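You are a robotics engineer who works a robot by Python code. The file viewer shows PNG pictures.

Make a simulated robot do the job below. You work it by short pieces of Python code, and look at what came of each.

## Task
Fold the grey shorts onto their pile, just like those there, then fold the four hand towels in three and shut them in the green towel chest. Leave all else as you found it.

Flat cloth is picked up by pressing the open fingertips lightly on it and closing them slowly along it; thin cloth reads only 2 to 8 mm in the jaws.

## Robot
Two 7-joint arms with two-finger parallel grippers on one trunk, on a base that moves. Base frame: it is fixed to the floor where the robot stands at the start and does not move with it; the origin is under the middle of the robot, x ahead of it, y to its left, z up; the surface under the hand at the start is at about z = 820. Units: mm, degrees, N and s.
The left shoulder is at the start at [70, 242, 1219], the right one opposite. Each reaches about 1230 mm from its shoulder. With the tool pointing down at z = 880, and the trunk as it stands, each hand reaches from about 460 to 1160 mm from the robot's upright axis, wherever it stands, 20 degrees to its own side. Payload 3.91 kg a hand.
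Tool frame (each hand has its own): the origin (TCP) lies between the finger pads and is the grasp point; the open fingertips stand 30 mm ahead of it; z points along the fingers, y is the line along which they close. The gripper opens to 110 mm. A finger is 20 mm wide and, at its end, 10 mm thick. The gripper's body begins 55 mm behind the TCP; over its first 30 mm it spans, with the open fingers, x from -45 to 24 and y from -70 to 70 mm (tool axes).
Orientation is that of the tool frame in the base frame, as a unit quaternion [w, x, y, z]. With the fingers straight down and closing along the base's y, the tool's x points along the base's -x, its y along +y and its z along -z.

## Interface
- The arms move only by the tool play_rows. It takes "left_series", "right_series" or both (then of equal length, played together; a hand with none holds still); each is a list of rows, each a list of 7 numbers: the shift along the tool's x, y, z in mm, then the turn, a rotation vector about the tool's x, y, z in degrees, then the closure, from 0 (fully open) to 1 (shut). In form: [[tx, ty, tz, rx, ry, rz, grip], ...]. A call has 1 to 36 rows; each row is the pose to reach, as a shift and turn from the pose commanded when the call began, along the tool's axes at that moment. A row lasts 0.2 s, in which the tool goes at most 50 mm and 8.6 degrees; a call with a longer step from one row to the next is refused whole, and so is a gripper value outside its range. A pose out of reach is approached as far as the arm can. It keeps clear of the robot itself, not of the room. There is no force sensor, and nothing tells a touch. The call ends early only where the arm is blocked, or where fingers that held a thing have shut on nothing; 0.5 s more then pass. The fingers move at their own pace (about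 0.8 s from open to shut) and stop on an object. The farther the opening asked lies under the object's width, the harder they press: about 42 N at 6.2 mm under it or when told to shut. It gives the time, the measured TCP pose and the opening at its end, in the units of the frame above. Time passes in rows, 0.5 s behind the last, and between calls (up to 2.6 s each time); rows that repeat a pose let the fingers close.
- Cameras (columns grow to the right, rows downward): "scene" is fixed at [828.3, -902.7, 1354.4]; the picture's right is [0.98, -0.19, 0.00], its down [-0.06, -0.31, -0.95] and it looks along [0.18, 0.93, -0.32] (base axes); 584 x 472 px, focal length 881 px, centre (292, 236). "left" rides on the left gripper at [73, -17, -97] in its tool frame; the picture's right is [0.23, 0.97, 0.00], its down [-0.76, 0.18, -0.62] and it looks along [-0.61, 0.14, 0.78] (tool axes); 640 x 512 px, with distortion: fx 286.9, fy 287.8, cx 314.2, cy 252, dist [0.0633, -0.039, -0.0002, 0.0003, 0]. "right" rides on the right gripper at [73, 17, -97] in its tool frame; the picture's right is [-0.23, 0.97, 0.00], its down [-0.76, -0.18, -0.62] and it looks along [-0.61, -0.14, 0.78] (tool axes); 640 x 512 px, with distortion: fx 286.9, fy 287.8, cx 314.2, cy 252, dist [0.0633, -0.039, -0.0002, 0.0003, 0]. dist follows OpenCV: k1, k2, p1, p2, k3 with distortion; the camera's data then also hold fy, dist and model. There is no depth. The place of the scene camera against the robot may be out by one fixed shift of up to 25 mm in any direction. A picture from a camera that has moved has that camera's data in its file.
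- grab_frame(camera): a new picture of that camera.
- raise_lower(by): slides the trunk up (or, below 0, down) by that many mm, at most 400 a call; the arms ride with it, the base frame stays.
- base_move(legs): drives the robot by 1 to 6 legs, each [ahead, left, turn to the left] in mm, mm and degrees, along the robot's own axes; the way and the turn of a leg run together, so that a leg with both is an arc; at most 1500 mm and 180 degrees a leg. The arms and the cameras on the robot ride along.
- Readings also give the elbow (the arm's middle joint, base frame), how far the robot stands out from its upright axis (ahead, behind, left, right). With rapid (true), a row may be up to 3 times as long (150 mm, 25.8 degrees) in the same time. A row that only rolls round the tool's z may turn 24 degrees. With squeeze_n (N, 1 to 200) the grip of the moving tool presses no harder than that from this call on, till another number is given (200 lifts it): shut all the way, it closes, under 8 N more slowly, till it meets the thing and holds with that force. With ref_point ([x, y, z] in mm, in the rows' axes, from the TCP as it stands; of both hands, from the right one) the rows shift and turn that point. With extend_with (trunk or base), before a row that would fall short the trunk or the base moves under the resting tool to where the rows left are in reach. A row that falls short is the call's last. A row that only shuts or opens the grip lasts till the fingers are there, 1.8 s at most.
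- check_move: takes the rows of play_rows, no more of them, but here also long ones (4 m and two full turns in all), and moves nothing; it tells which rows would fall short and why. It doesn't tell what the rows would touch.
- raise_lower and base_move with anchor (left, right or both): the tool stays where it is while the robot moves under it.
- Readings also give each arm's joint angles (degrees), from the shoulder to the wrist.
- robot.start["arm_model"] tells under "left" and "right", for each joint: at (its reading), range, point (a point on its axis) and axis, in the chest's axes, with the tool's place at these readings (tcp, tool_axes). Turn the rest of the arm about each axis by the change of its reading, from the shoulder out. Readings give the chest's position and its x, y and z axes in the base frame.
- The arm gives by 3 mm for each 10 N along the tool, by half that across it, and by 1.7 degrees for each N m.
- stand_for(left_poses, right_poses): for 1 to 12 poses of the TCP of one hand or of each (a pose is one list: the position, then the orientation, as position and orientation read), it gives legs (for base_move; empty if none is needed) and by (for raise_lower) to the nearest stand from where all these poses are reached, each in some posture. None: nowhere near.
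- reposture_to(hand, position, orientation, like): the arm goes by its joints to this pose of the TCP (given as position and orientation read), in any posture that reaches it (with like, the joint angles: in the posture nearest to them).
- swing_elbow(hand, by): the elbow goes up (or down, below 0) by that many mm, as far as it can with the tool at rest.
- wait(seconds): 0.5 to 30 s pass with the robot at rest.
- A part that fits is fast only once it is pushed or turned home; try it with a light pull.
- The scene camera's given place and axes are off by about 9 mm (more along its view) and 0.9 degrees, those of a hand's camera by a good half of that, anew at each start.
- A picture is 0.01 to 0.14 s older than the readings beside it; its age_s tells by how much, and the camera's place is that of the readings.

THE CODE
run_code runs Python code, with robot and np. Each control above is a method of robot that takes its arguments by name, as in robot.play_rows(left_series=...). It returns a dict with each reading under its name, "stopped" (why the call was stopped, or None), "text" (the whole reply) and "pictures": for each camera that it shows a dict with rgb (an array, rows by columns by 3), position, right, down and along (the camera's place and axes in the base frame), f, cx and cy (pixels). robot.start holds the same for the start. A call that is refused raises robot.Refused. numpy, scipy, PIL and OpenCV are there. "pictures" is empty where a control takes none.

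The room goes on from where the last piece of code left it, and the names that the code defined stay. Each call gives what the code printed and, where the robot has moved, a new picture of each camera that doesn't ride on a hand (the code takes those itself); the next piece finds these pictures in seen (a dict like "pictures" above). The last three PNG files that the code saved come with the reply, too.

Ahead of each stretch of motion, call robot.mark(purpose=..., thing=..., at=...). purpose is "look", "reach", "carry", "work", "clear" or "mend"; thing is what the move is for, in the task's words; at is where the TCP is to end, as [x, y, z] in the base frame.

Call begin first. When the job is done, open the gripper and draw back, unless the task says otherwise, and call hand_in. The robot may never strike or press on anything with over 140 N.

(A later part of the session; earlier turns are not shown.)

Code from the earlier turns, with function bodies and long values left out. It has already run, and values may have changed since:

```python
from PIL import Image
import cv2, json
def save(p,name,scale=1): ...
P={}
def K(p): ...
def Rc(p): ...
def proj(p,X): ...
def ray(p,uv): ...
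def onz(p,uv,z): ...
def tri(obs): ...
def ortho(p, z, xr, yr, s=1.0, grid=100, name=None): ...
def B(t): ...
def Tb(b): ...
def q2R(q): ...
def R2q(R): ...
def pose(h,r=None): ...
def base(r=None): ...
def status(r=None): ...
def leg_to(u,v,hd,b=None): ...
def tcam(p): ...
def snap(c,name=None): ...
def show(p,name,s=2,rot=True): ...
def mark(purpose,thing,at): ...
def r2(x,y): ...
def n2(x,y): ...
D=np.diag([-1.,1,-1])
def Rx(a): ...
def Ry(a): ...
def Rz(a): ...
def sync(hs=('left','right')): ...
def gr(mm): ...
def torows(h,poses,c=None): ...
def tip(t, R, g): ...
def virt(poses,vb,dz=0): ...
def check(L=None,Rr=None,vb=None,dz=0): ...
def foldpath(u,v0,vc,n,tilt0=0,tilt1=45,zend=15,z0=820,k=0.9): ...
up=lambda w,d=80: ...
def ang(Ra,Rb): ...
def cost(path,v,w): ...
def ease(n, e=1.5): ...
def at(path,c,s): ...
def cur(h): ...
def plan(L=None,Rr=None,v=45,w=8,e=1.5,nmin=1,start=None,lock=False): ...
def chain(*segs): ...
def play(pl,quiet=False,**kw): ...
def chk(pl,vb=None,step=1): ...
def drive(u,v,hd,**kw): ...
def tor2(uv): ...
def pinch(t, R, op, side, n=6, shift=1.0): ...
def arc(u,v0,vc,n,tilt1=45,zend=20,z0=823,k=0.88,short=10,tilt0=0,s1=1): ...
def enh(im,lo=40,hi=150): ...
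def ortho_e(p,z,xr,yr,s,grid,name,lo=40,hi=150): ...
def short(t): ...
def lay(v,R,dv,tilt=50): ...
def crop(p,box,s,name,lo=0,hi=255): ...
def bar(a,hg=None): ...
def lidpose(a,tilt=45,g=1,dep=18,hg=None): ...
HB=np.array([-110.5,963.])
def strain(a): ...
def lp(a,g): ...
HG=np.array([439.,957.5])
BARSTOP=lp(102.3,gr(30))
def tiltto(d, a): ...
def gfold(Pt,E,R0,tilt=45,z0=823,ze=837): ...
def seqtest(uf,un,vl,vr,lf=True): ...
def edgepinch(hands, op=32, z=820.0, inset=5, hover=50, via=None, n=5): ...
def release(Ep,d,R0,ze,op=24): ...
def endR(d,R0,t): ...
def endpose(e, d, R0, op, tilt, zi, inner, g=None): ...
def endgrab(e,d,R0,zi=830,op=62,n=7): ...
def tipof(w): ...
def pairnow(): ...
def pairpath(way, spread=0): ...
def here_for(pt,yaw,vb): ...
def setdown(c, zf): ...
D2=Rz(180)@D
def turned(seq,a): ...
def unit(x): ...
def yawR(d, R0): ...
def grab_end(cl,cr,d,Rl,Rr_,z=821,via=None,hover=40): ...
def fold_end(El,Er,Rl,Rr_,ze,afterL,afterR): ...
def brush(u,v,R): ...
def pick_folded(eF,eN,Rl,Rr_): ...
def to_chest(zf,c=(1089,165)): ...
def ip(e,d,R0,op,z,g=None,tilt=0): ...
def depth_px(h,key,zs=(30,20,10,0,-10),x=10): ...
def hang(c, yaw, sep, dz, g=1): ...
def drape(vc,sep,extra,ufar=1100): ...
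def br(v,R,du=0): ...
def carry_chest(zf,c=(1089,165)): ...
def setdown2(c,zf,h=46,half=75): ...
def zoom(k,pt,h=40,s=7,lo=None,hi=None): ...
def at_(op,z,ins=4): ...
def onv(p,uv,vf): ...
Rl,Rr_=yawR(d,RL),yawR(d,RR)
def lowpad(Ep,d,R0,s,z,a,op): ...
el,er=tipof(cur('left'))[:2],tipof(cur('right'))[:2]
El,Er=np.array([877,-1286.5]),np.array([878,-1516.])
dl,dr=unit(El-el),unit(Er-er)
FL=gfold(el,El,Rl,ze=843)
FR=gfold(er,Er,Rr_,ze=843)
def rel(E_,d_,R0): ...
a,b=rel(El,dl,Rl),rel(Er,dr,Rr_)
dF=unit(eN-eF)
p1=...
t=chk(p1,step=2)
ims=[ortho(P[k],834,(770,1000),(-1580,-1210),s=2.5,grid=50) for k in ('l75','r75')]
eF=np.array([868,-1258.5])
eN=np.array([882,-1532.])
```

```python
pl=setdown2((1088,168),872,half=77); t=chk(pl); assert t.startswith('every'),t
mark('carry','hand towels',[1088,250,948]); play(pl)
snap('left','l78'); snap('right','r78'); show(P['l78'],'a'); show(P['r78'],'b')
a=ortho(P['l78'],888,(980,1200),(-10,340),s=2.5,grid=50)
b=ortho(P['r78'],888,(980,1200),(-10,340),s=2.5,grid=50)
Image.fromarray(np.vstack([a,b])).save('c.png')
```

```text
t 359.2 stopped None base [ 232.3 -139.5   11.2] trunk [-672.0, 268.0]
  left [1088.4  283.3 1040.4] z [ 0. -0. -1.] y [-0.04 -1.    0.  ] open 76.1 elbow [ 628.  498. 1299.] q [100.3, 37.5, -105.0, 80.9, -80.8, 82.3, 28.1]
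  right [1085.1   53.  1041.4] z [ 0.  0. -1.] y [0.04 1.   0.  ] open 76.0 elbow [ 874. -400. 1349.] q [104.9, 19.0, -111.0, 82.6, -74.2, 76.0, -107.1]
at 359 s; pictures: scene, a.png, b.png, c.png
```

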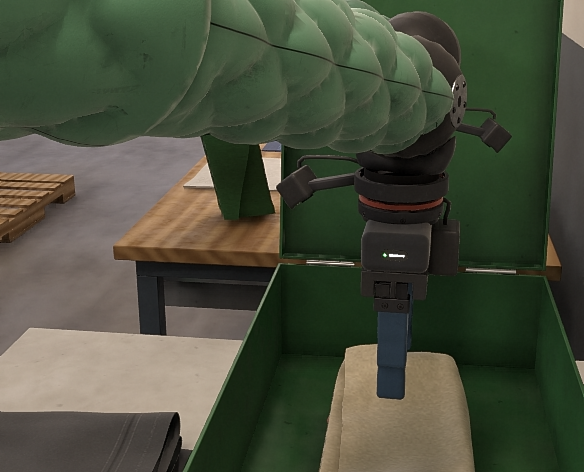

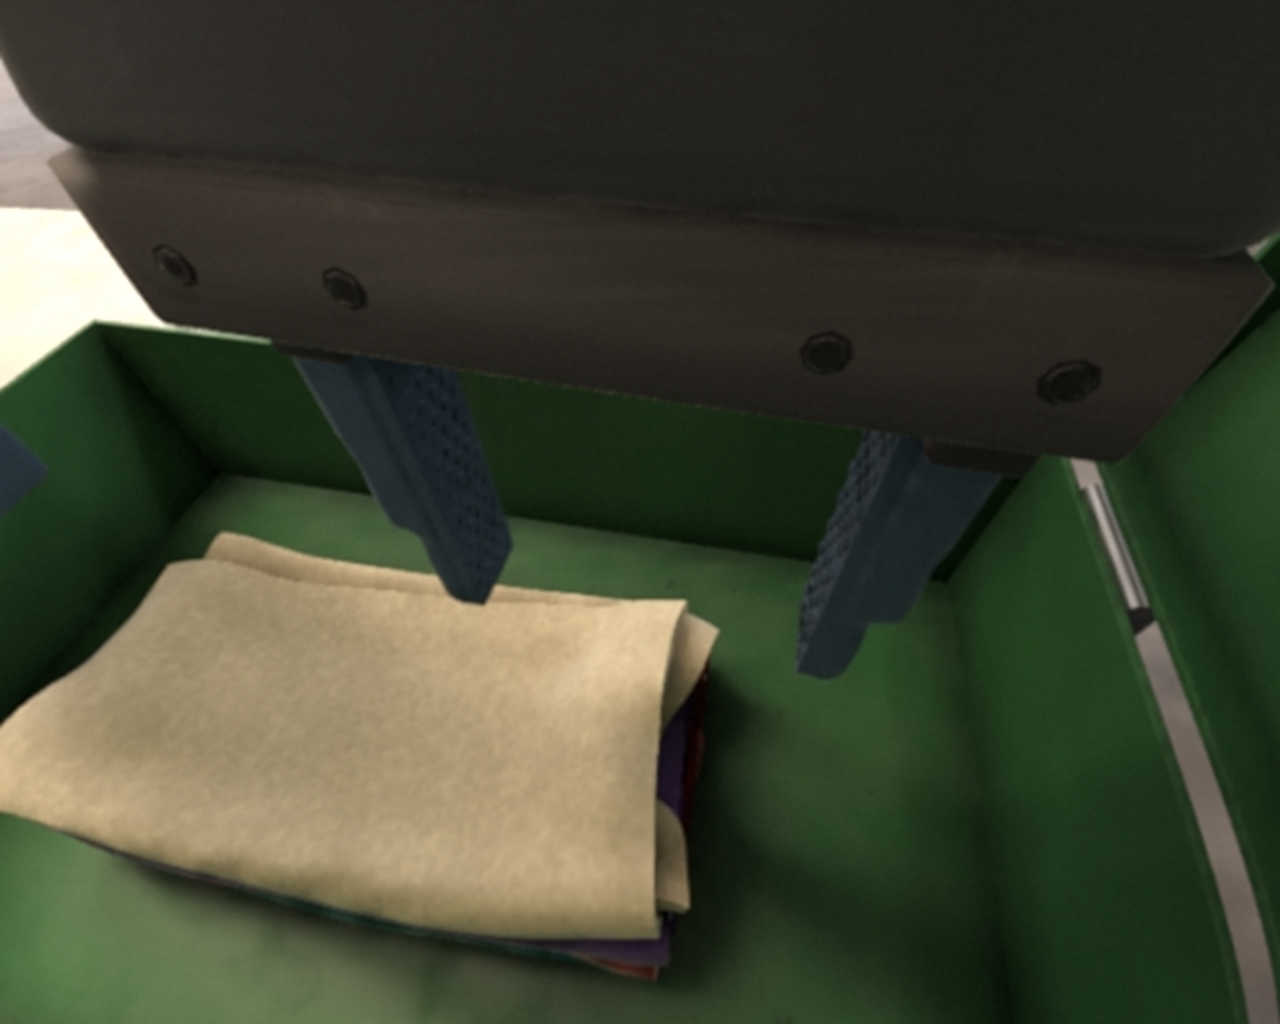

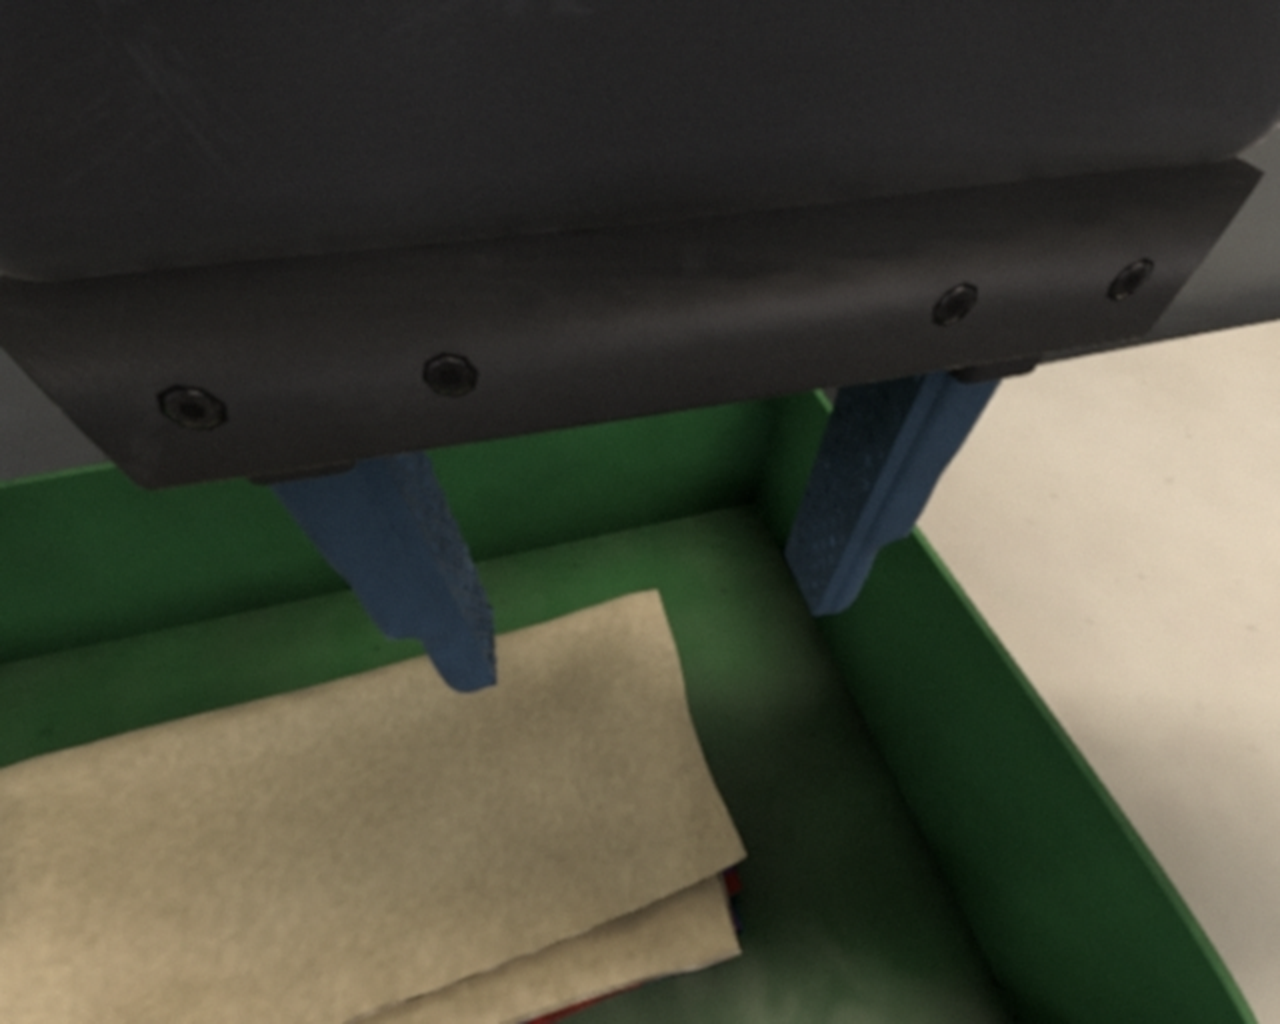

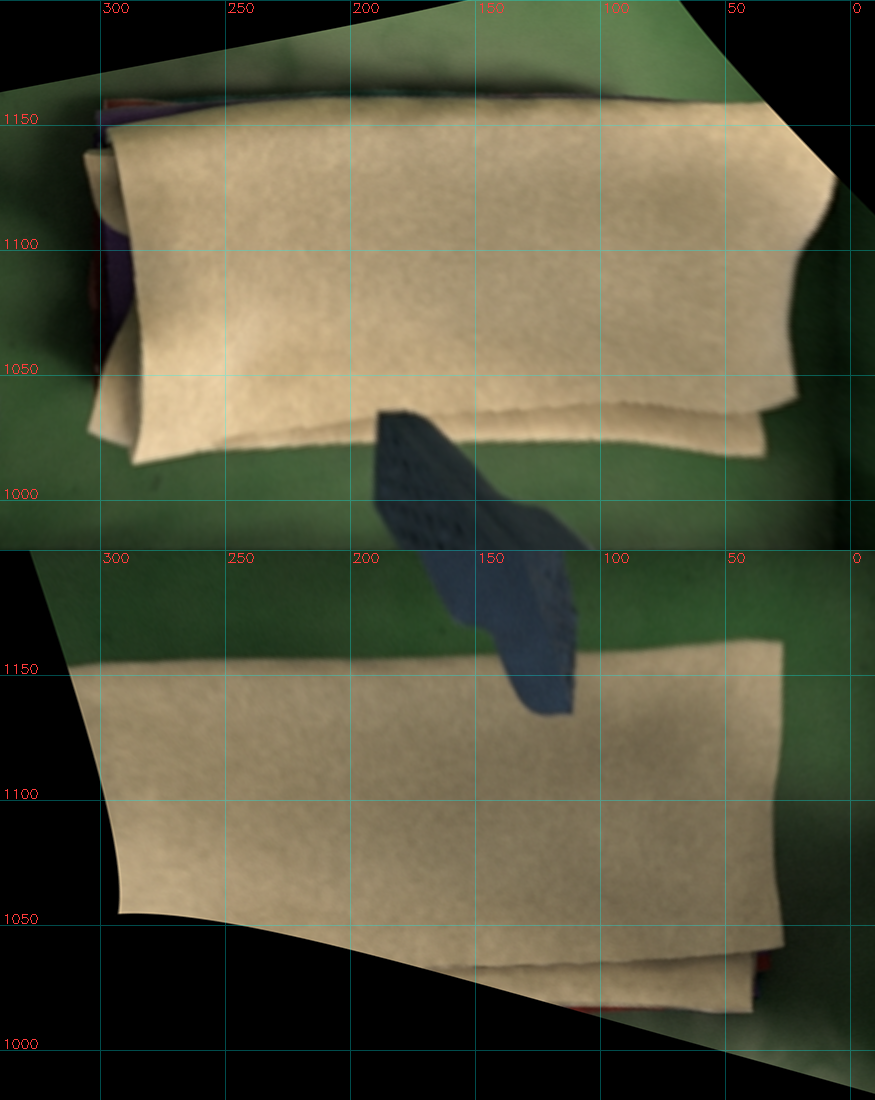

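```python
p=P['l78']; uv=r2(670,770); x,y=int(uv[0]),int(uv[1])
im=p['rgb'][max(0,y-110):y+110,x-70:x+70][::-1,::-1]; im=cv2.resize(im,None,fx=5,fy=5,interpolation=cv2.INTER_LANCZOS4).astype(float)
Image.fromarray(np.clip(255*(im/255)**0.6,0,255).astype(np.uint8)).save('a.png')
print(tri([(P['l78'],r2(222,533)),(P['r78'],r2(740,953))]))
print(tri([(P['l78'],r2(168,564)),(P['r78'],r2(745,855))]))
snap('scene','s78'); im=P['s78']['rgb'][320:472,290:500]; Image.fromarray(cv2.resize(im,None,fx=5,fy=5,interpolation=cv2.INTER_LANCZOS4)).save('b.png')
print(HG,HB,np.round(bar(102.3)),np.round(BARSTOP[0]),np.round(BARSTOP[1],2))
```

```text
(array([1017.5,   38.6,  889.7]), [array([-2.4,  1.2]), array([-0.7,  4.3])])
(array([1042.7,   27.3,  892.7]), [array([-1.5,  0.6]), array([-0.4,  2. ])])
[439.  957.5] [-110.5  963. ] [1089.  561. 1493.] [1091.  553. 1502.] [[-1.    0.    0.  ]
 [ 0.    0.71  0.71]
 [ 0.    0.71 -0.71]]
at 359 s; pictures: a.png, b.png
```

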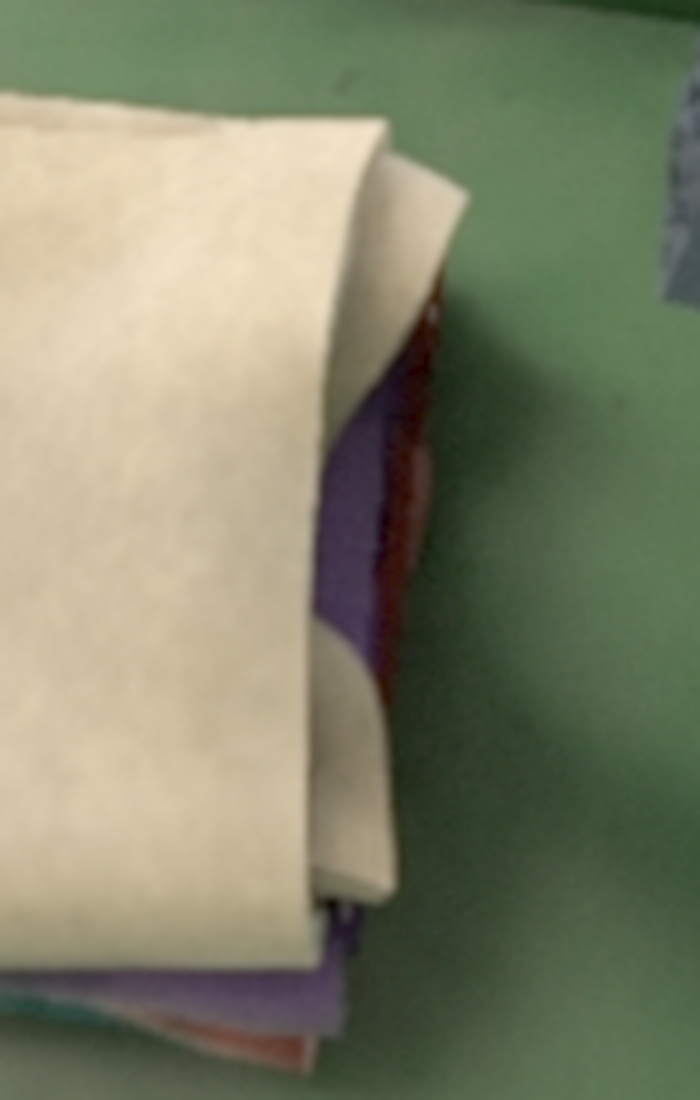

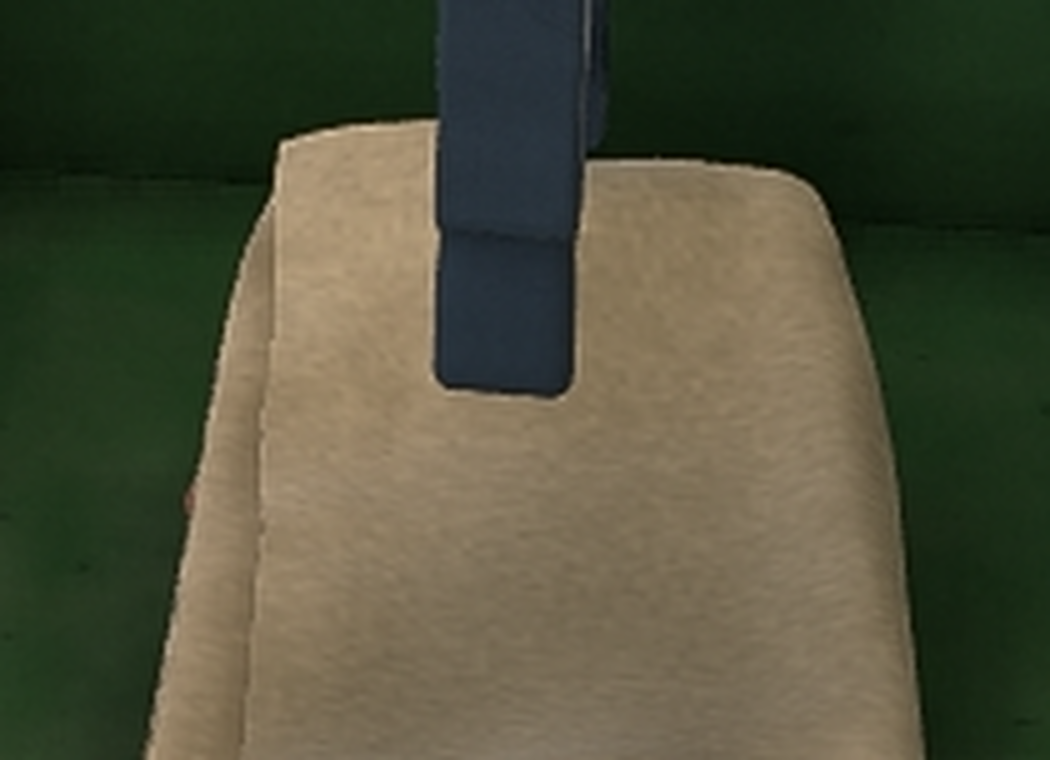

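```python
s=P['s78']
print('fingertip',proj(s,np.array([[1083.3,53-48,1011.4]])),(290+503/5,320+393/5))
print('flap corner',tri([(P['l78'],r2(686,600)),(s,np.array([290+280/5,320+143/5]))]))
print('far corner',tri([(P['l78'],r2(657,935)),(s,np.array([290+815/5,320+185/5]))]))
for px in [(380,122),(600,158),(720,162)]:
    d=ray(s,[np.array([290+px[0]/5,320+px[1]/5])])[0]; t=(283-s['position'][1])/d[1]; print(np.round(s['position']+d*t))
print('hinge top',proj(s,np.array([[926,435,950.],[1252,435,950.]])))
```

```text
fingertip [[412.78732045 424.247281  ]] (390.6, 398.6)
flap corner (array([1020.7,  290.5,  924.2]), [array([-4.8, 14.2]), array([9.9, 7. ])])
far corner (array([1137.9,  297.9,  925.3]), [array([-5.2, 24.4]), array([11.6,  1.8])])
[1032.  283.  942.]
[1079.  283.  937.]
[1104.  283.  938.]
hinge top [[289.72185254 281.13240777]
 [557.9918298  295.56200544]]
at 359 s; pictures: none, as the robot has not moved
```

```python
from scipy.optimize import least_squares
s=P['s78']; X=np.array([[1083.3,53-48,1011.4],[926,435,950.],[1252,435,950.]]); U=np.array([[390.6,398.6],[278,265],[545,277]])
def sh(dp): q=dict(s); q['position']=s['position']+dp; return q
res=least_squares(lambda dp:np.r_[(proj(sh(dp),X)-U).ravel(),dp*0.02],np.zeros(3)); print(res.x,res.fun[:6]); s2=sh(res.x)
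print('flap corner',tri([(P['l78'],r2(686,600)),(s2,np.array([290+280/5,320+143/5]))]))
print('far corner',tri([(P['l78'],r2(657,935)),(s2,np.array([290+815/5,320+185/5]))]))
for nm,vv,pts in (('red',296,[(360,384),(400,391),(455,394)]),('purple',280,[(355,369),(400,376),(450,374)]),('beige',283,[(365,344.5),(410,351.5),(440,353)])):
    o=[]
    for px in pts:
        d=ray(s2,[np.array(px,float)])[0]; t=(vv-s2['position'][1])/d[1]; o.append(np.round(s2['position']+d*t))
    print(nm,o)
```

```text
[ 16.71806303  -1.00752855 -20.45956156] [ 0.76420625 -0.93746425 -1.40977688 -0.13469118  0.13011677  1.64791309]
flap corner (array([1027.3,  288.1,  911.6]), [array([-0.3,  1. ]), array([0.7, 0.5])])
far corner (array([1145.6,  297. ,  905.6]), [array([-1.4,  6.5]), array([3.3, 0.5])])
red [array([1042.,  296.,  866.]), array([1087.,  296.,  861.]), array([1147.,  296.,  862.])]
purple [array([1037.,  280.,  892.]), array([1086.,  280.,  888.]), array([1139.,  280.,  894.])]
beige [array([1047.,  283.,  921.]), array([1096.,  283.,  916.]), array([1127.,  283.,  916.])]
at 359 s; pictures: none, as the robot has not moved
```

```python
def lpx(a,g,R0=D,tilt=45,dep=18):
    R=Rx(tilt)@R0; p=tip(bar(a)+dep*R[:,2],R,g); p[0][0]=1091; return p
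angs=[102.3,90,75,60,45,30,15,0]
for nm,R0 in (('D',D),('D2',D2)):
    W=[tip([1000,300,1400],Rx(30)@R0,.7)]+[lpx(a,1,R0) for a in angs]
    print('left',nm,check(L=W,Rr=[tip([800,-500,1100],D,.3)]*len(W))[:700]); print()
for vb in [(232,231,0),(232,150,5),(232,100,11),(232,50,15)]:
    W=[tip([1000,250,1430],Rx(45)@D,.7)]+[lpx(a,1,D) for a in angs]
    print('right',vb,check(Rr=W,L=[tip([740,560,1090],D2,.3)]*len(W),vb=vb)[:400]); print()
```

```text
left D left hand would fall short: row 2, 3, 4 (row 2: joint 7 at its end (1 is at the shoulder); short by 114.0 mm and 9.0 degrees; another posture of the arm reaches the last pose; with extend_with the robot looks for a place from which the rows are in reach)

left D2 every row is in reach

right (232, 231, 0) every row is in reach

right (232, 150, 5) every row is in reach

right (232, 100, 11) every row is in reach

right (232, 50, 15) every row is in reach
at 359 s; pictures: scene
```

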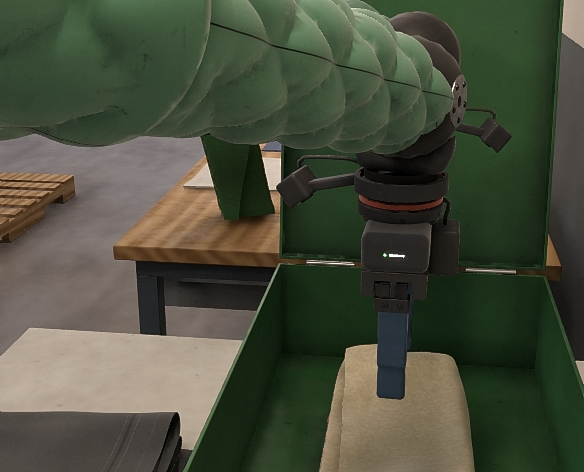

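```python
LS=(232,231,0)
def here_pose(t,R,g,vb):
    b=base(); M=Rz(b[2]-vb[2]); return tip(M@(np.array(t,float)-[vb[0],vb[1],0])+[b[0],b[1],0],M@R,g)
e=np.array([1088,240.]); d=np.array([0,-1.])
pl=chain(dict(L=[ip(e,d,D2,64,922)],v=30),dict(L=[ip(e,d,D2,64,895)],v=9.5,e=0))
n=6
for i in range(1,n+2):
    s_=min(1,max(0,(i-.5)/n)); pl['left'].append(ip(e,d,D2,64+(12-64)*s_,895,gr(max(0,64+(8-64)*i/n)) if i<=n else 1))
pl['left'].append(pl['left'][-1])
pl['left']+=plan(L=[ip(e+[0,4],d,D2,11,937,1,-20)],v=14,start={'left':pl['left'][-1]})['left']
pr=plan(Rr=[tip([1070,45,1100],Rx(5)@D,gr(70)),here_pose([1000,250,1430],Rx(45)@D,gr(38),LS)],v=40)['right']
print(len(pl['left']),len(pr)); pl['right']=pr+[pr[-1]]*(len(pl['left'])-len(pr))
t=chk(pl); assert t.startswith('every'),t
mark('mend','hand towels',pl['left'][-1][0]); r=play(pl)
snap('left','l79'); show(P['l79'],'a')
```

```text
21 12
t 364.5 stopped None base [ 232.4 -139.6   11.2] trunk [-672.0, 268.0]
  left [1087.3  239.2  966.9] z [-0.    0.34 -0.94] y [ 0.   -0.94 -0.34] open 9.8 elbow [ 678.  441. 1299.] q [100.3, 29.3, -114.2, 82.9, -94.1, 85.1, 41.8]
  right [ 984.8    6.5 1451.7] z [-0.14  0.69 -0.71] y [-0.14  0.69  0.71] open 39.0 elbow [ 816. -560. 1413.] q [113.3, 36.0, -82.6, 91.5, -48.1, 70.0, -119.8]
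at 365 s; pictures: scene, a.png
```

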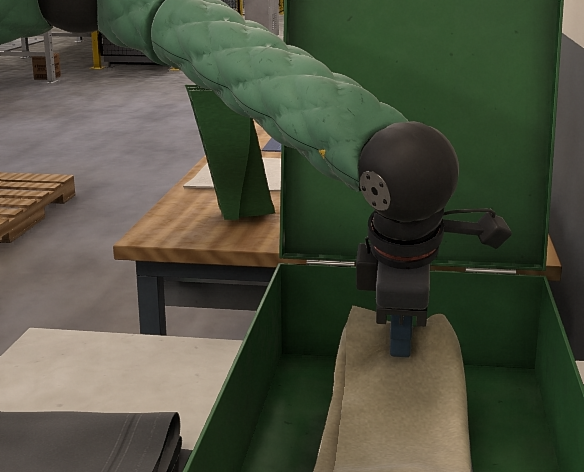

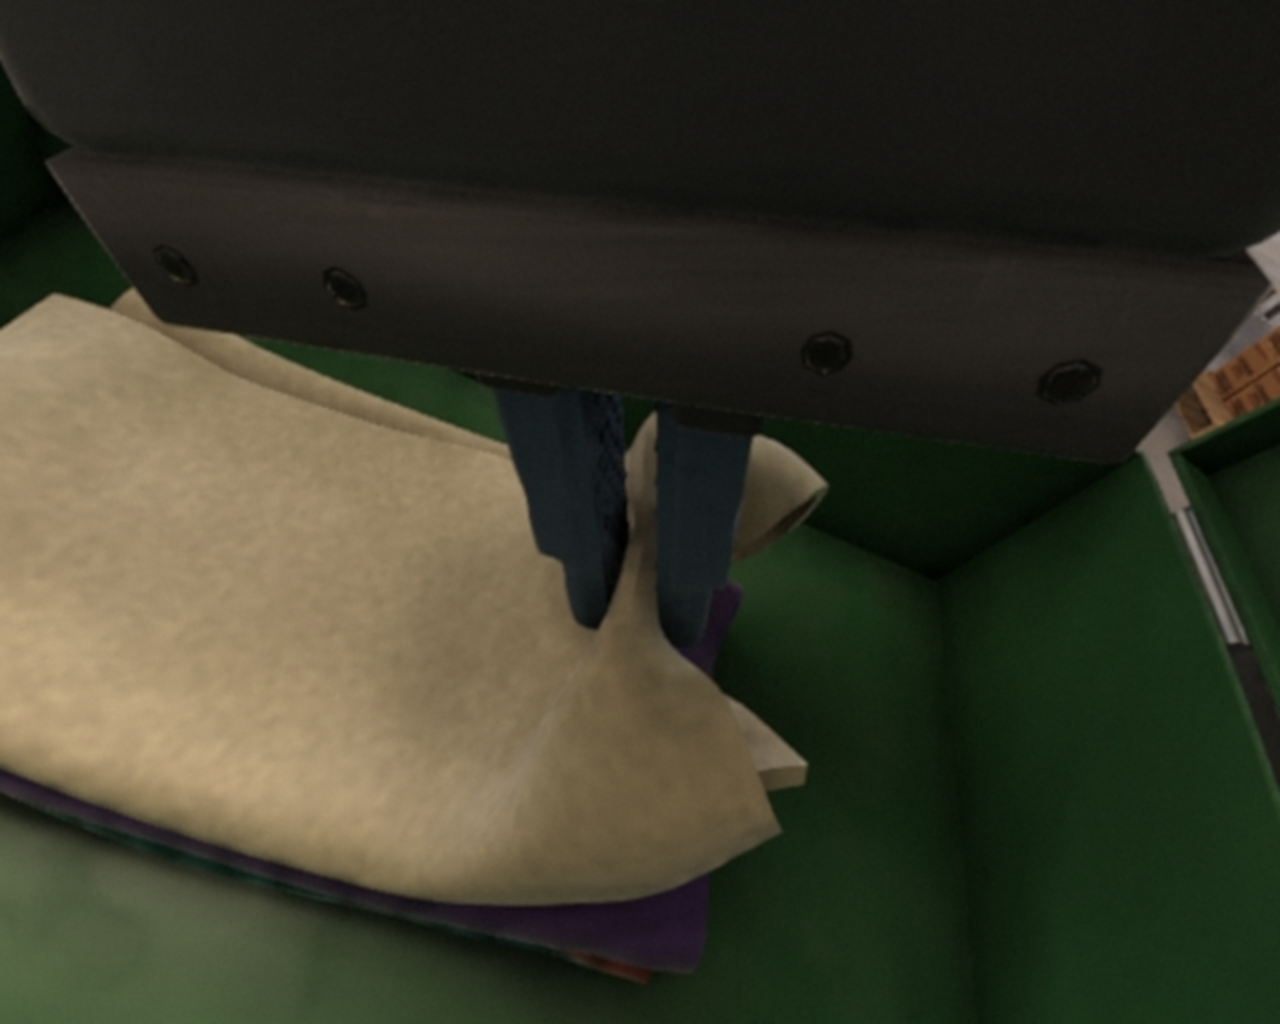

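```python
e2=e+[0,4]
pl={'left':[ip(e2,d,D2,o,937,gr(76),-20) for o in (36,58,70,76)]}
pl['left']+=plan(L=[ip(e2,d,D2,76,1010,gr(76),0)],v=30,start={'left':pl['left'][-1]})['left']
t=chk(pl); assert t.startswith('every'),t
mark('clear','hand towels',pl['left'][-1][0]); r=play(pl)
snap('left','l80'); show(P['l80'],'a'); snap('scene','s80')
ortho(P['l80'],892,(980,1200),(-10,340),s=2.5,grid=50,name='c');
```

```text
t 366.6 stopped None base [ 232.4 -139.6   11.2] trunk [-672.0, 268.0]
  left [1087.3  282.9 1039.4] z [-0.  0. -1.] y [-0. -1. -0.] open 75.5 elbow [ 628.  498. 1300.] q [100.6, 37.5, -105.7, 81.1, -80.7, 82.0, 30.3]
  right [ 984.9    7.8 1451.5] z [-0.14  0.69 -0.71] y [-0.14  0.69  0.71] open 39.0 elbow [ 816. -559. 1413.] q [113.3, 36.0, -82.6, 91.5, -48.1, 70.0, -119.8]
at 367 s; pictures: scene, a.png, c.png
```

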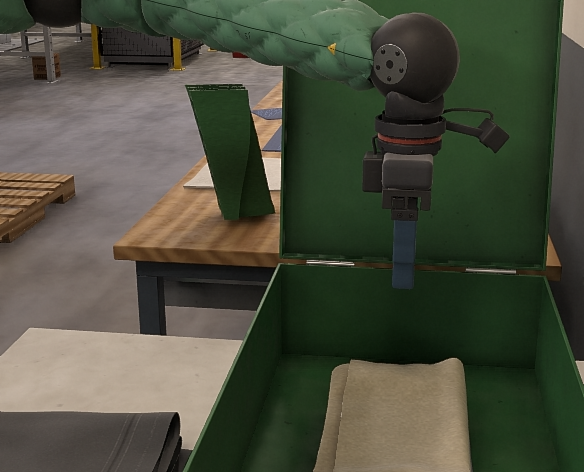

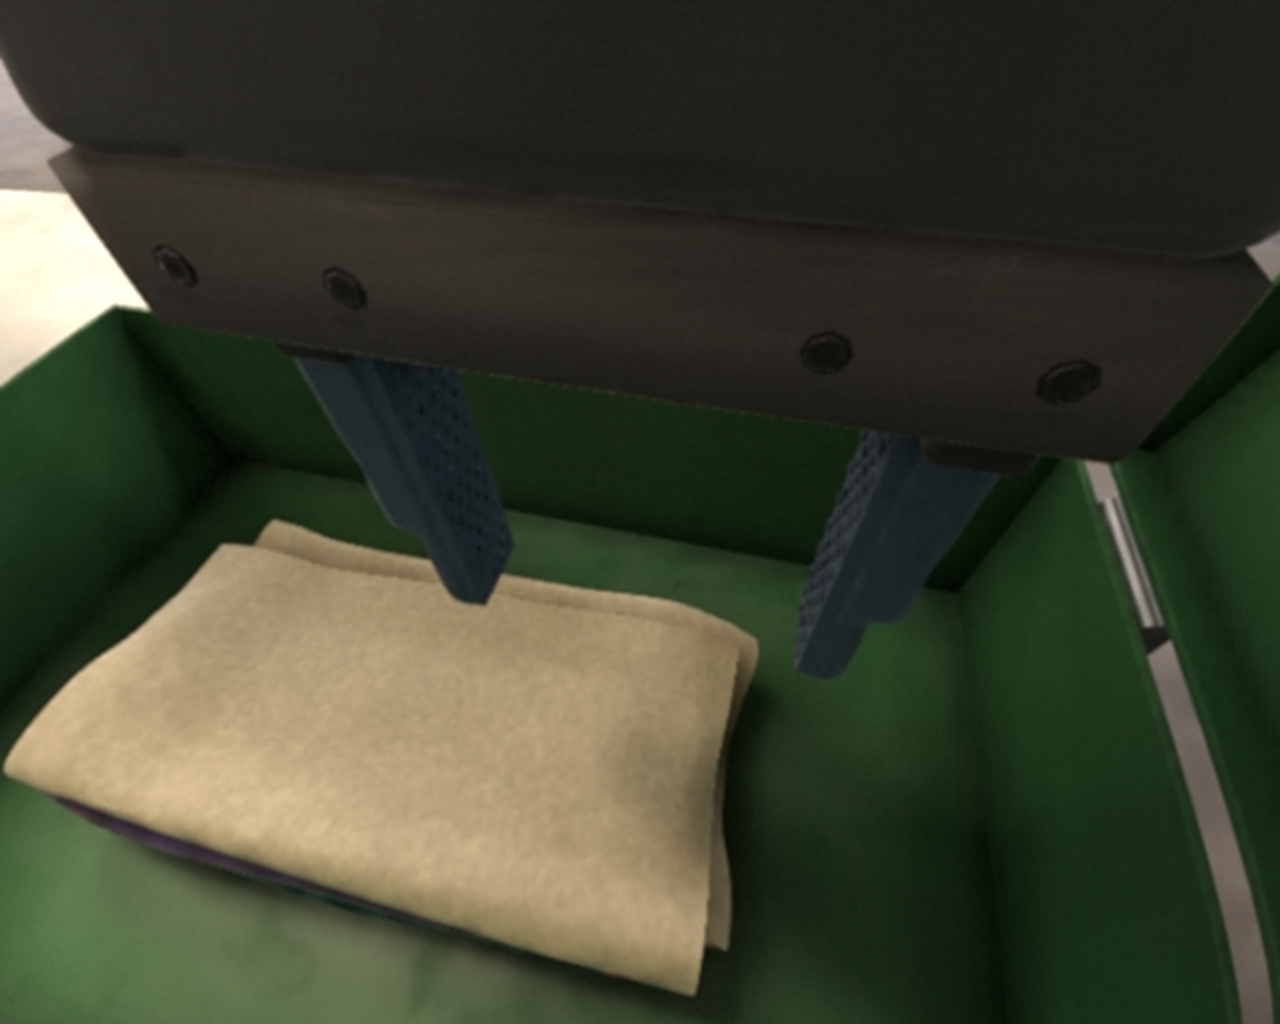

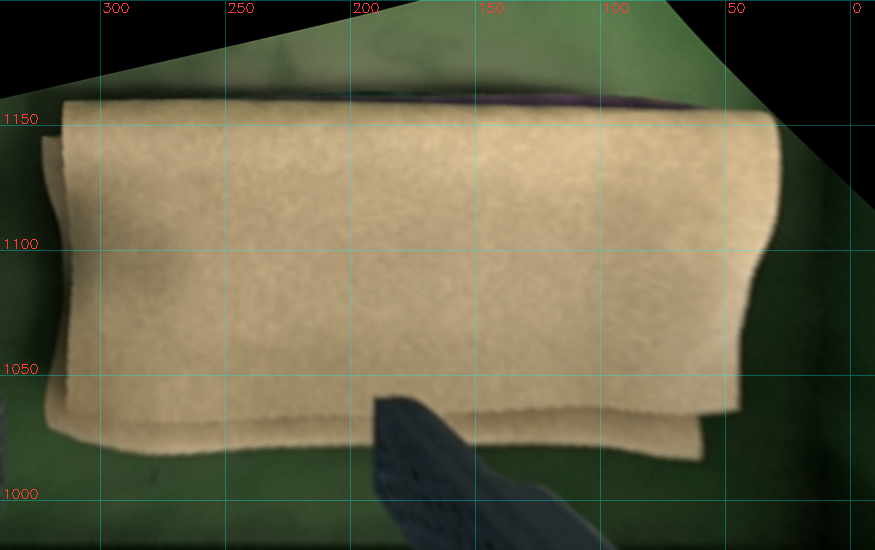

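```python
L=[tip([1000,283,1050],D2,gr(76)),here_pose([740,540,1090],Rz(-11)@D2,gr(76),LS)]
pl=plan(L=L,v=45); t=chk(pl); assert t.startswith('every'),t
mark('clear','hand towels',L[-1][0]); play(pl)
mark('reach','green towel chest',lp(102.3,1)[0]); drive(*LS)
snap('right','r81'); show(P['r81'],'a')
```

```text
t 370.0 stopped None base [ 232.3 -139.5   11.2] trunk [-672.0, 268.0]
  left [ 670.6  262.4 1119.4] z [ 0.  0. -1.] y [ 0.01 -1.    0.  ] open 75.5 elbow [ 341.  644. 1307.] q [115.2, 71.1, -105.0, 138.2, -78.5, 89.9, 54.9]
  right [ 984.6    8.6 1451.7] z [-0.14  0.69 -0.71] y [-0.14  0.69  0.71] open 39.0 elbow [ 817. -559. 1411.] q [113.1, 35.9, -82.6, 91.0, -48.0, 70.2, -120.2]
t 373.4 stopped None base [225.6 232.5   0.6] trunk [-671.0, 269.0]
  left [ 736.8  540.5 1119.3] z [ 0.  0. -1.] y [-0.19 -0.98 -0.  ] open 75.5 elbow [ 487.  978. 1307.] q [115.3, 71.1, -105.0, 138.2, -78.5, 89.9, 55.0]
  right [ 996.2  231.3 1451.9] z [-0.    0.71 -0.71] y [-0.    0.71  0.71] open 39.0 elbow [ 723. -294. 1411.] q [113.1, 35.9, -82.6, 91.0, -48.0, 70.2, -120.2]
at 373 s; pictures: scene, a.png
```

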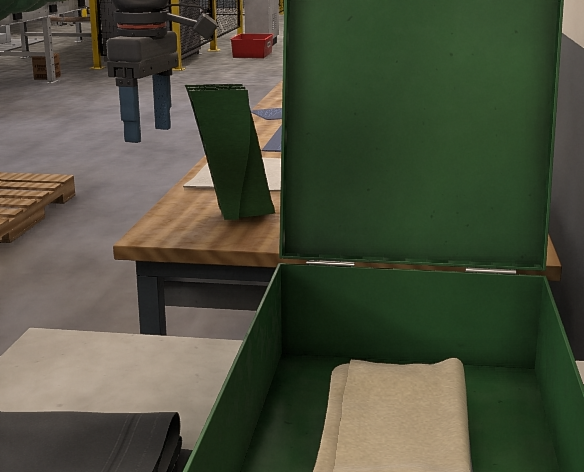

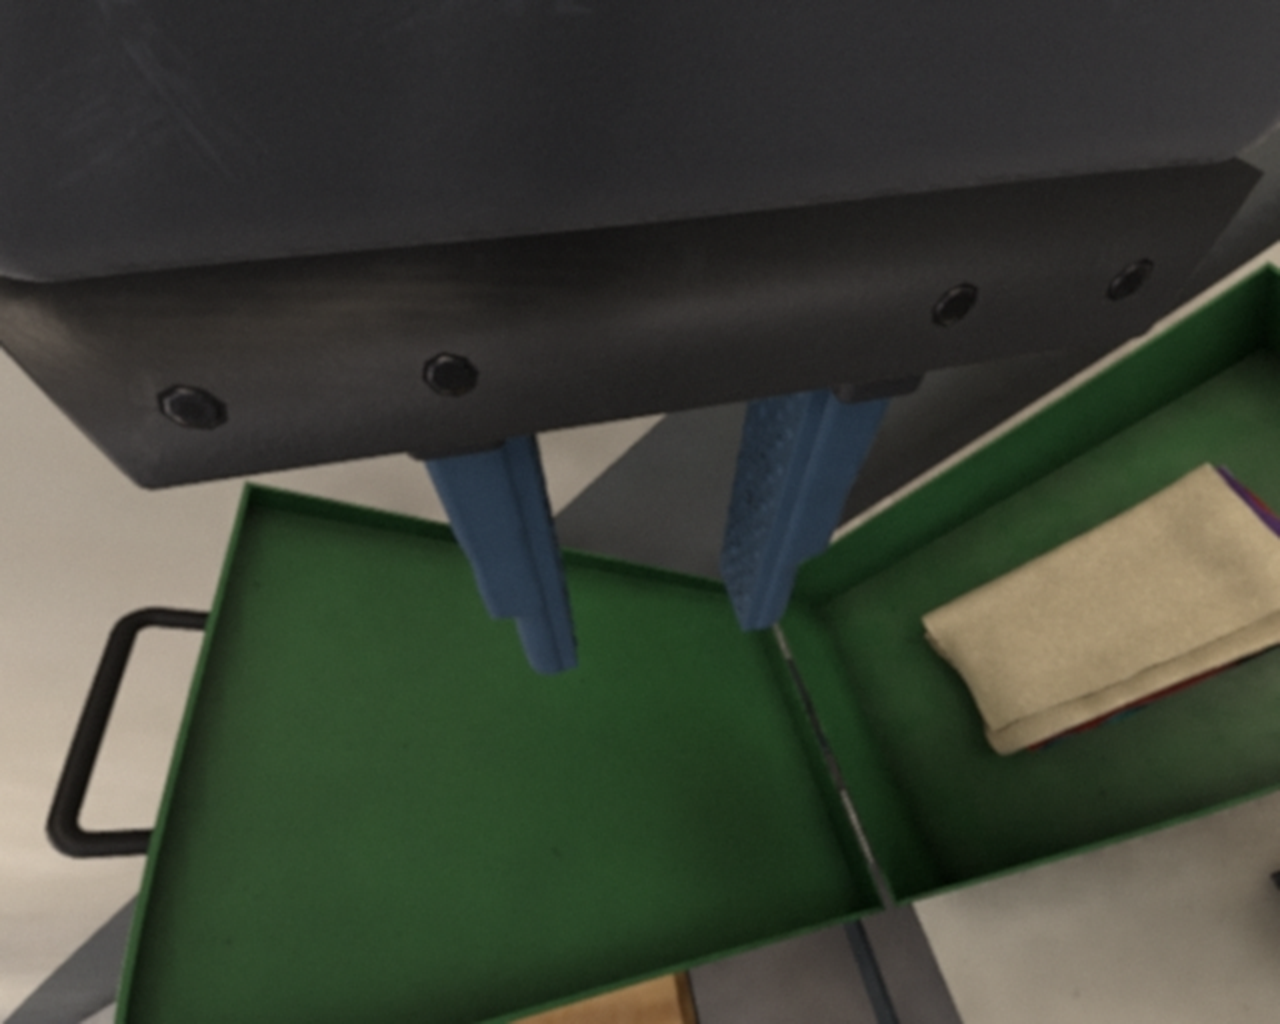

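```python
G0=lp(102.3,gr(28)); pre=(G0[0]+np.array([0,-62,56]),G0[1],gr(28))
Rr=[(G0[0]+np.array([-30,-190,35]),G0[1],gr(30)),pre]
pl=plan(Rr=Rr,v=45); t=chk(pl); assert t.startswith('every'),t
mark('reach','green towel chest',G0[0]); play(pl)
snap('right','r82')
def draw(k,pts,name):
    p=dict(P[k]); im=p['rgb'].copy()
    for q in proj(p,np.array(pts,float)): cv2.circle(im,(int(round(q[0])),int(round(q[1]))),2,(255,0,0),-1)
    p['rgb']=im; show(p,name)
bp=[bar(102.3)+[du,0,0] for du in (-60,-30,0,30,60)]
draw('r81',bp,'a'); draw('r82',bp,'b')
```

```text
t 375.7 stopped None base [225.6 232.3   0.6] trunk [-671.0, 269.0]
  left [ 736.8  539.3 1119.5] z [ 0.  0. -1.] y [-0.19 -0.98 -0.  ] open 75.5 elbow [ 490.  976. 1308.] q [115.3, 70.8, -104.9, 138.3, -78.5, 89.9, 55.4]
  right [1091.6  488.7 1557.4] z [ 0.    0.71 -0.7 ] y [-0.    0.7   0.71] open 29.0 elbow [ 776.   11. 1484.] q [117.9, 2.2, -81.9, 49.1, -47.6, 76.7, -124.6]
at 376 s; pictures: scene, a.png, b.png
```

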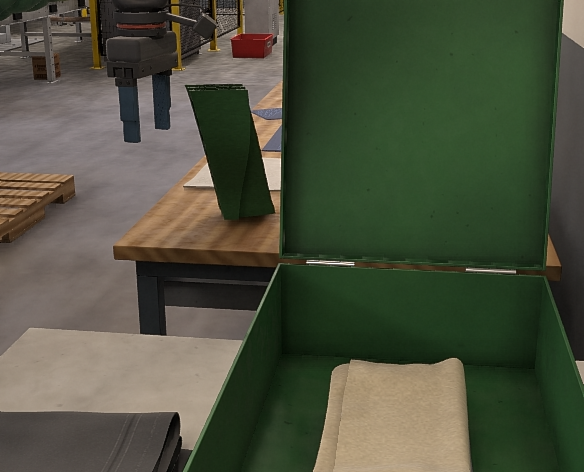

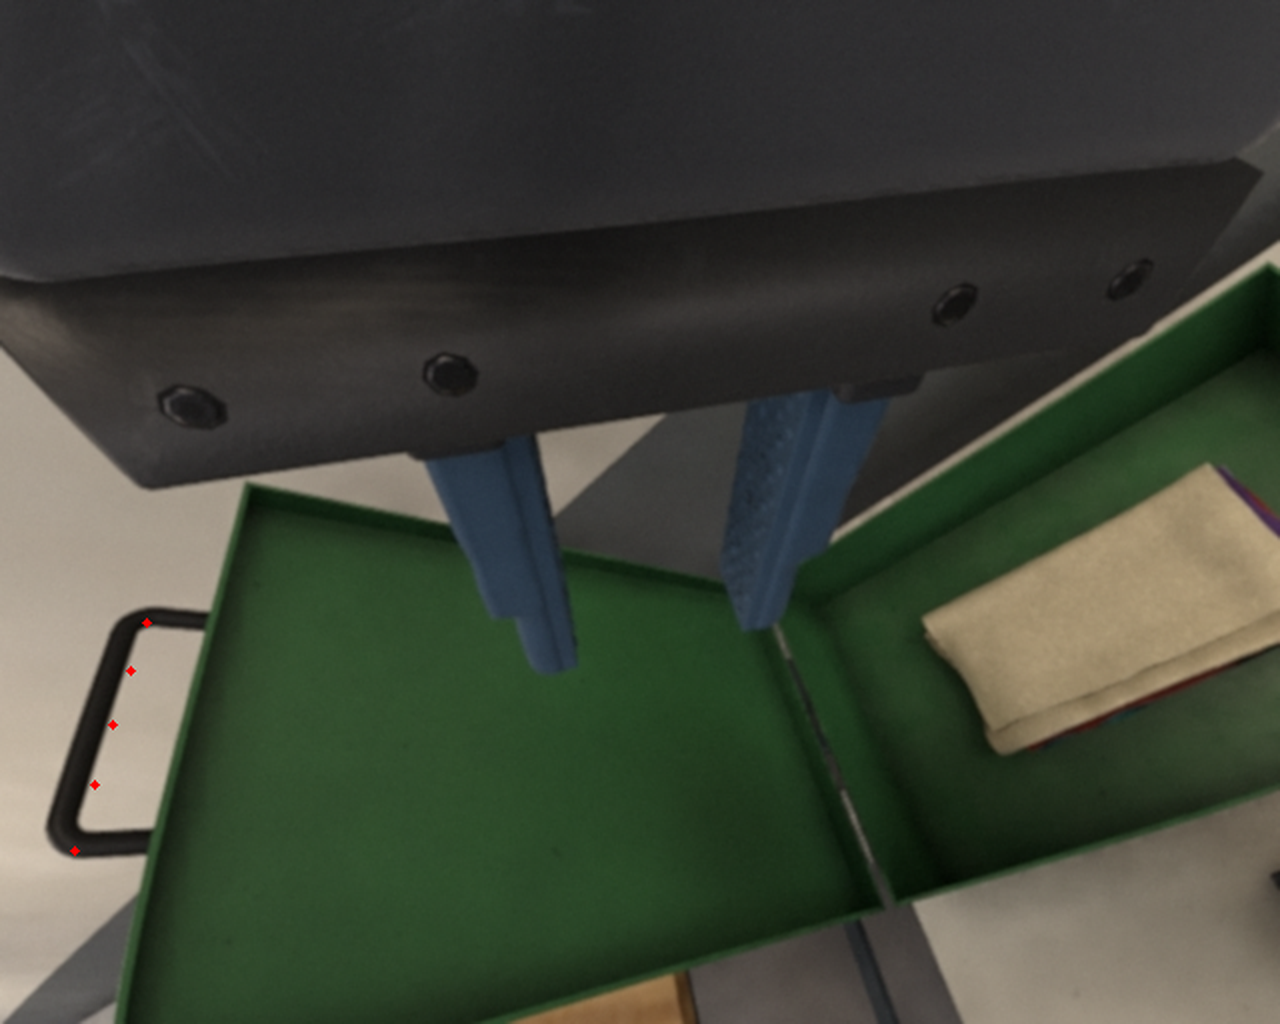

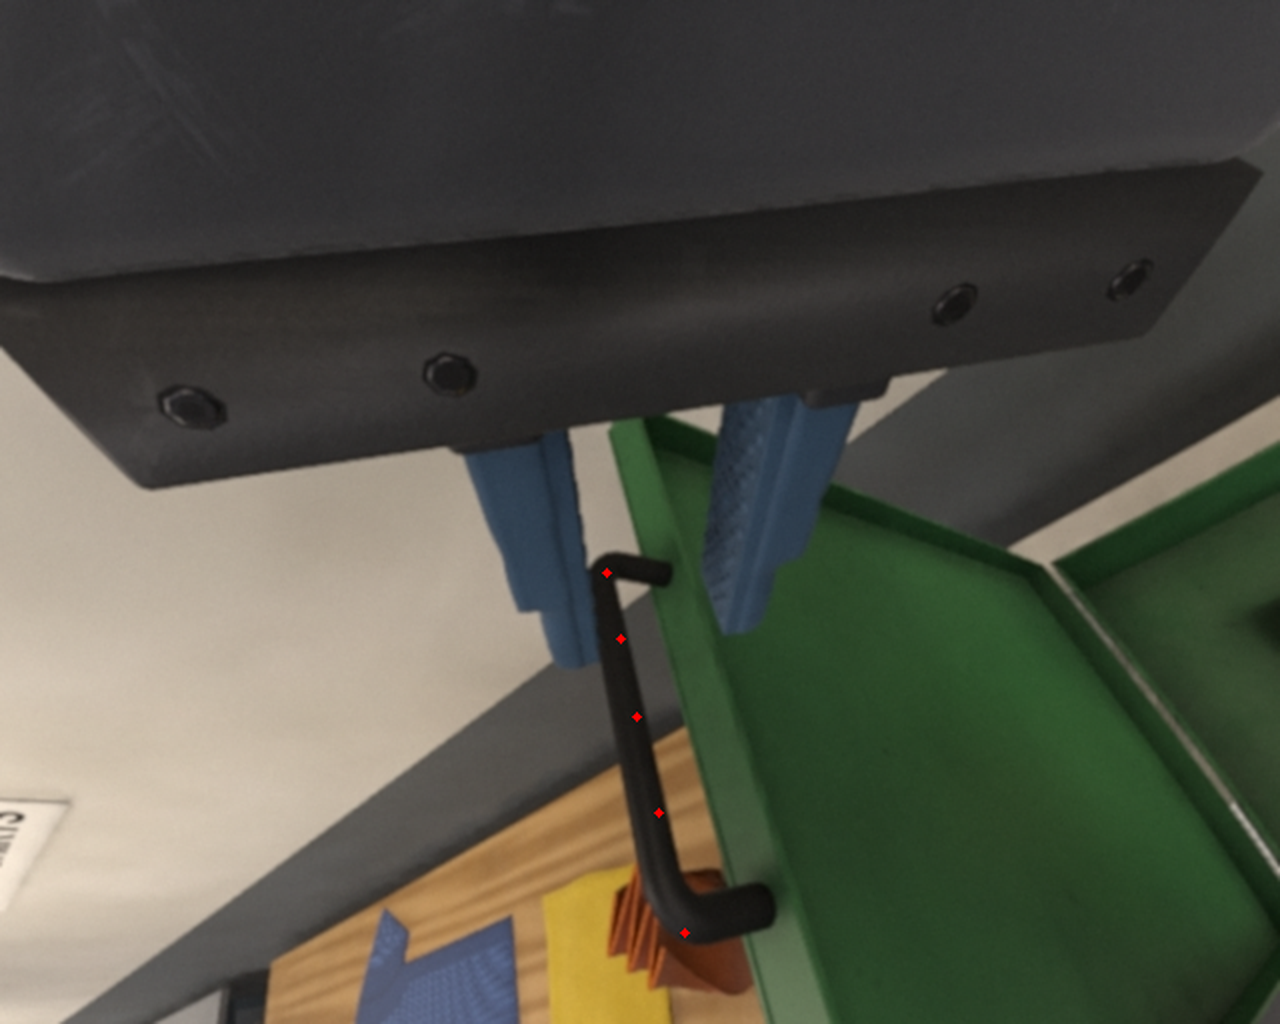

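```python
def barfit(obs,x0):
    def f(x):
        o=[]
        for k,pts in obs:
            p=P[k]; a,b=proj(p,np.array([[1050,x[0],x[1]],[1130,x[0],x[1]]])); n=np.array([-(b-a)[1],(b-a)[0]]); n/=np.linalg.norm(n)
            o+=[(r2(*q)-a)@n for q in pts]
        return o
    r=least_squares(f,x0); return r.x,np.round(r.fun,1)
x,f=barfit([('r81',[(111,668),(74,782)]),('r82',[(611,640),(647,815)])],bar(102.3)[1:]); print(x,f,bar(102.3))
v_=x-HG; print(np.linalg.norm(v_),np.linalg.norm(HB-HG),np.degrees(np.arctan2(v_[1],-v_[0])))
print([(k,np.round(P[k]['position'])) for k in P if k.startswith('r') and P[k]['position'][2]>1480])
```

```text
[ 558.0971303  1502.08092154] [-0.4  0.3 -0.1  0.1] [1089.          561.43394792 1493.21487603]
557.4517975177052 549.527524333404 102.33608045113057
[('r22', array([1020.,  438., 1595.])), ('r23', array([1021.,  434., 1594.])), ('r24', array([1021.,  469., 1590.])), ('r25', array([1021.,  500., 1584.])), ('r81', array([ 925.,  173., 1534.])), ('r82', array([1020.,  431., 1639.]))]
at 376 s; pictures: none, as the robot has not moved
```

```python
bp=[np.array([1089+du,x[0],x[1]]) for du in (-60,-30,0,30,60)]
draw('r25',bp,'a')
print([(k,np.round(P[k]['position'])) for k in ('r17','r18','r19','r20','r21','r26')])
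draw('r20',[bar(0)+[du,0,0] for du in (-60,-30,0,30,60)],'b'); draw('r19',[bar(0)+[du,0,0] for du in (-60,-30,0,30,60)],'c')
```

```text
[('r17', array([ 587.,  -49., 1229.])), ('r18', array([1018., -229., 1103.])), ('r19', array([1018., -175., 1054.])), ('r20', array([1018., -169., 1128.])), ('r21', array([1019.,   26., 1471.])), ('r26', array([  478., -1276.,  1288.]))]
at 376 s; pictures: a.png, b.png, c.png
```

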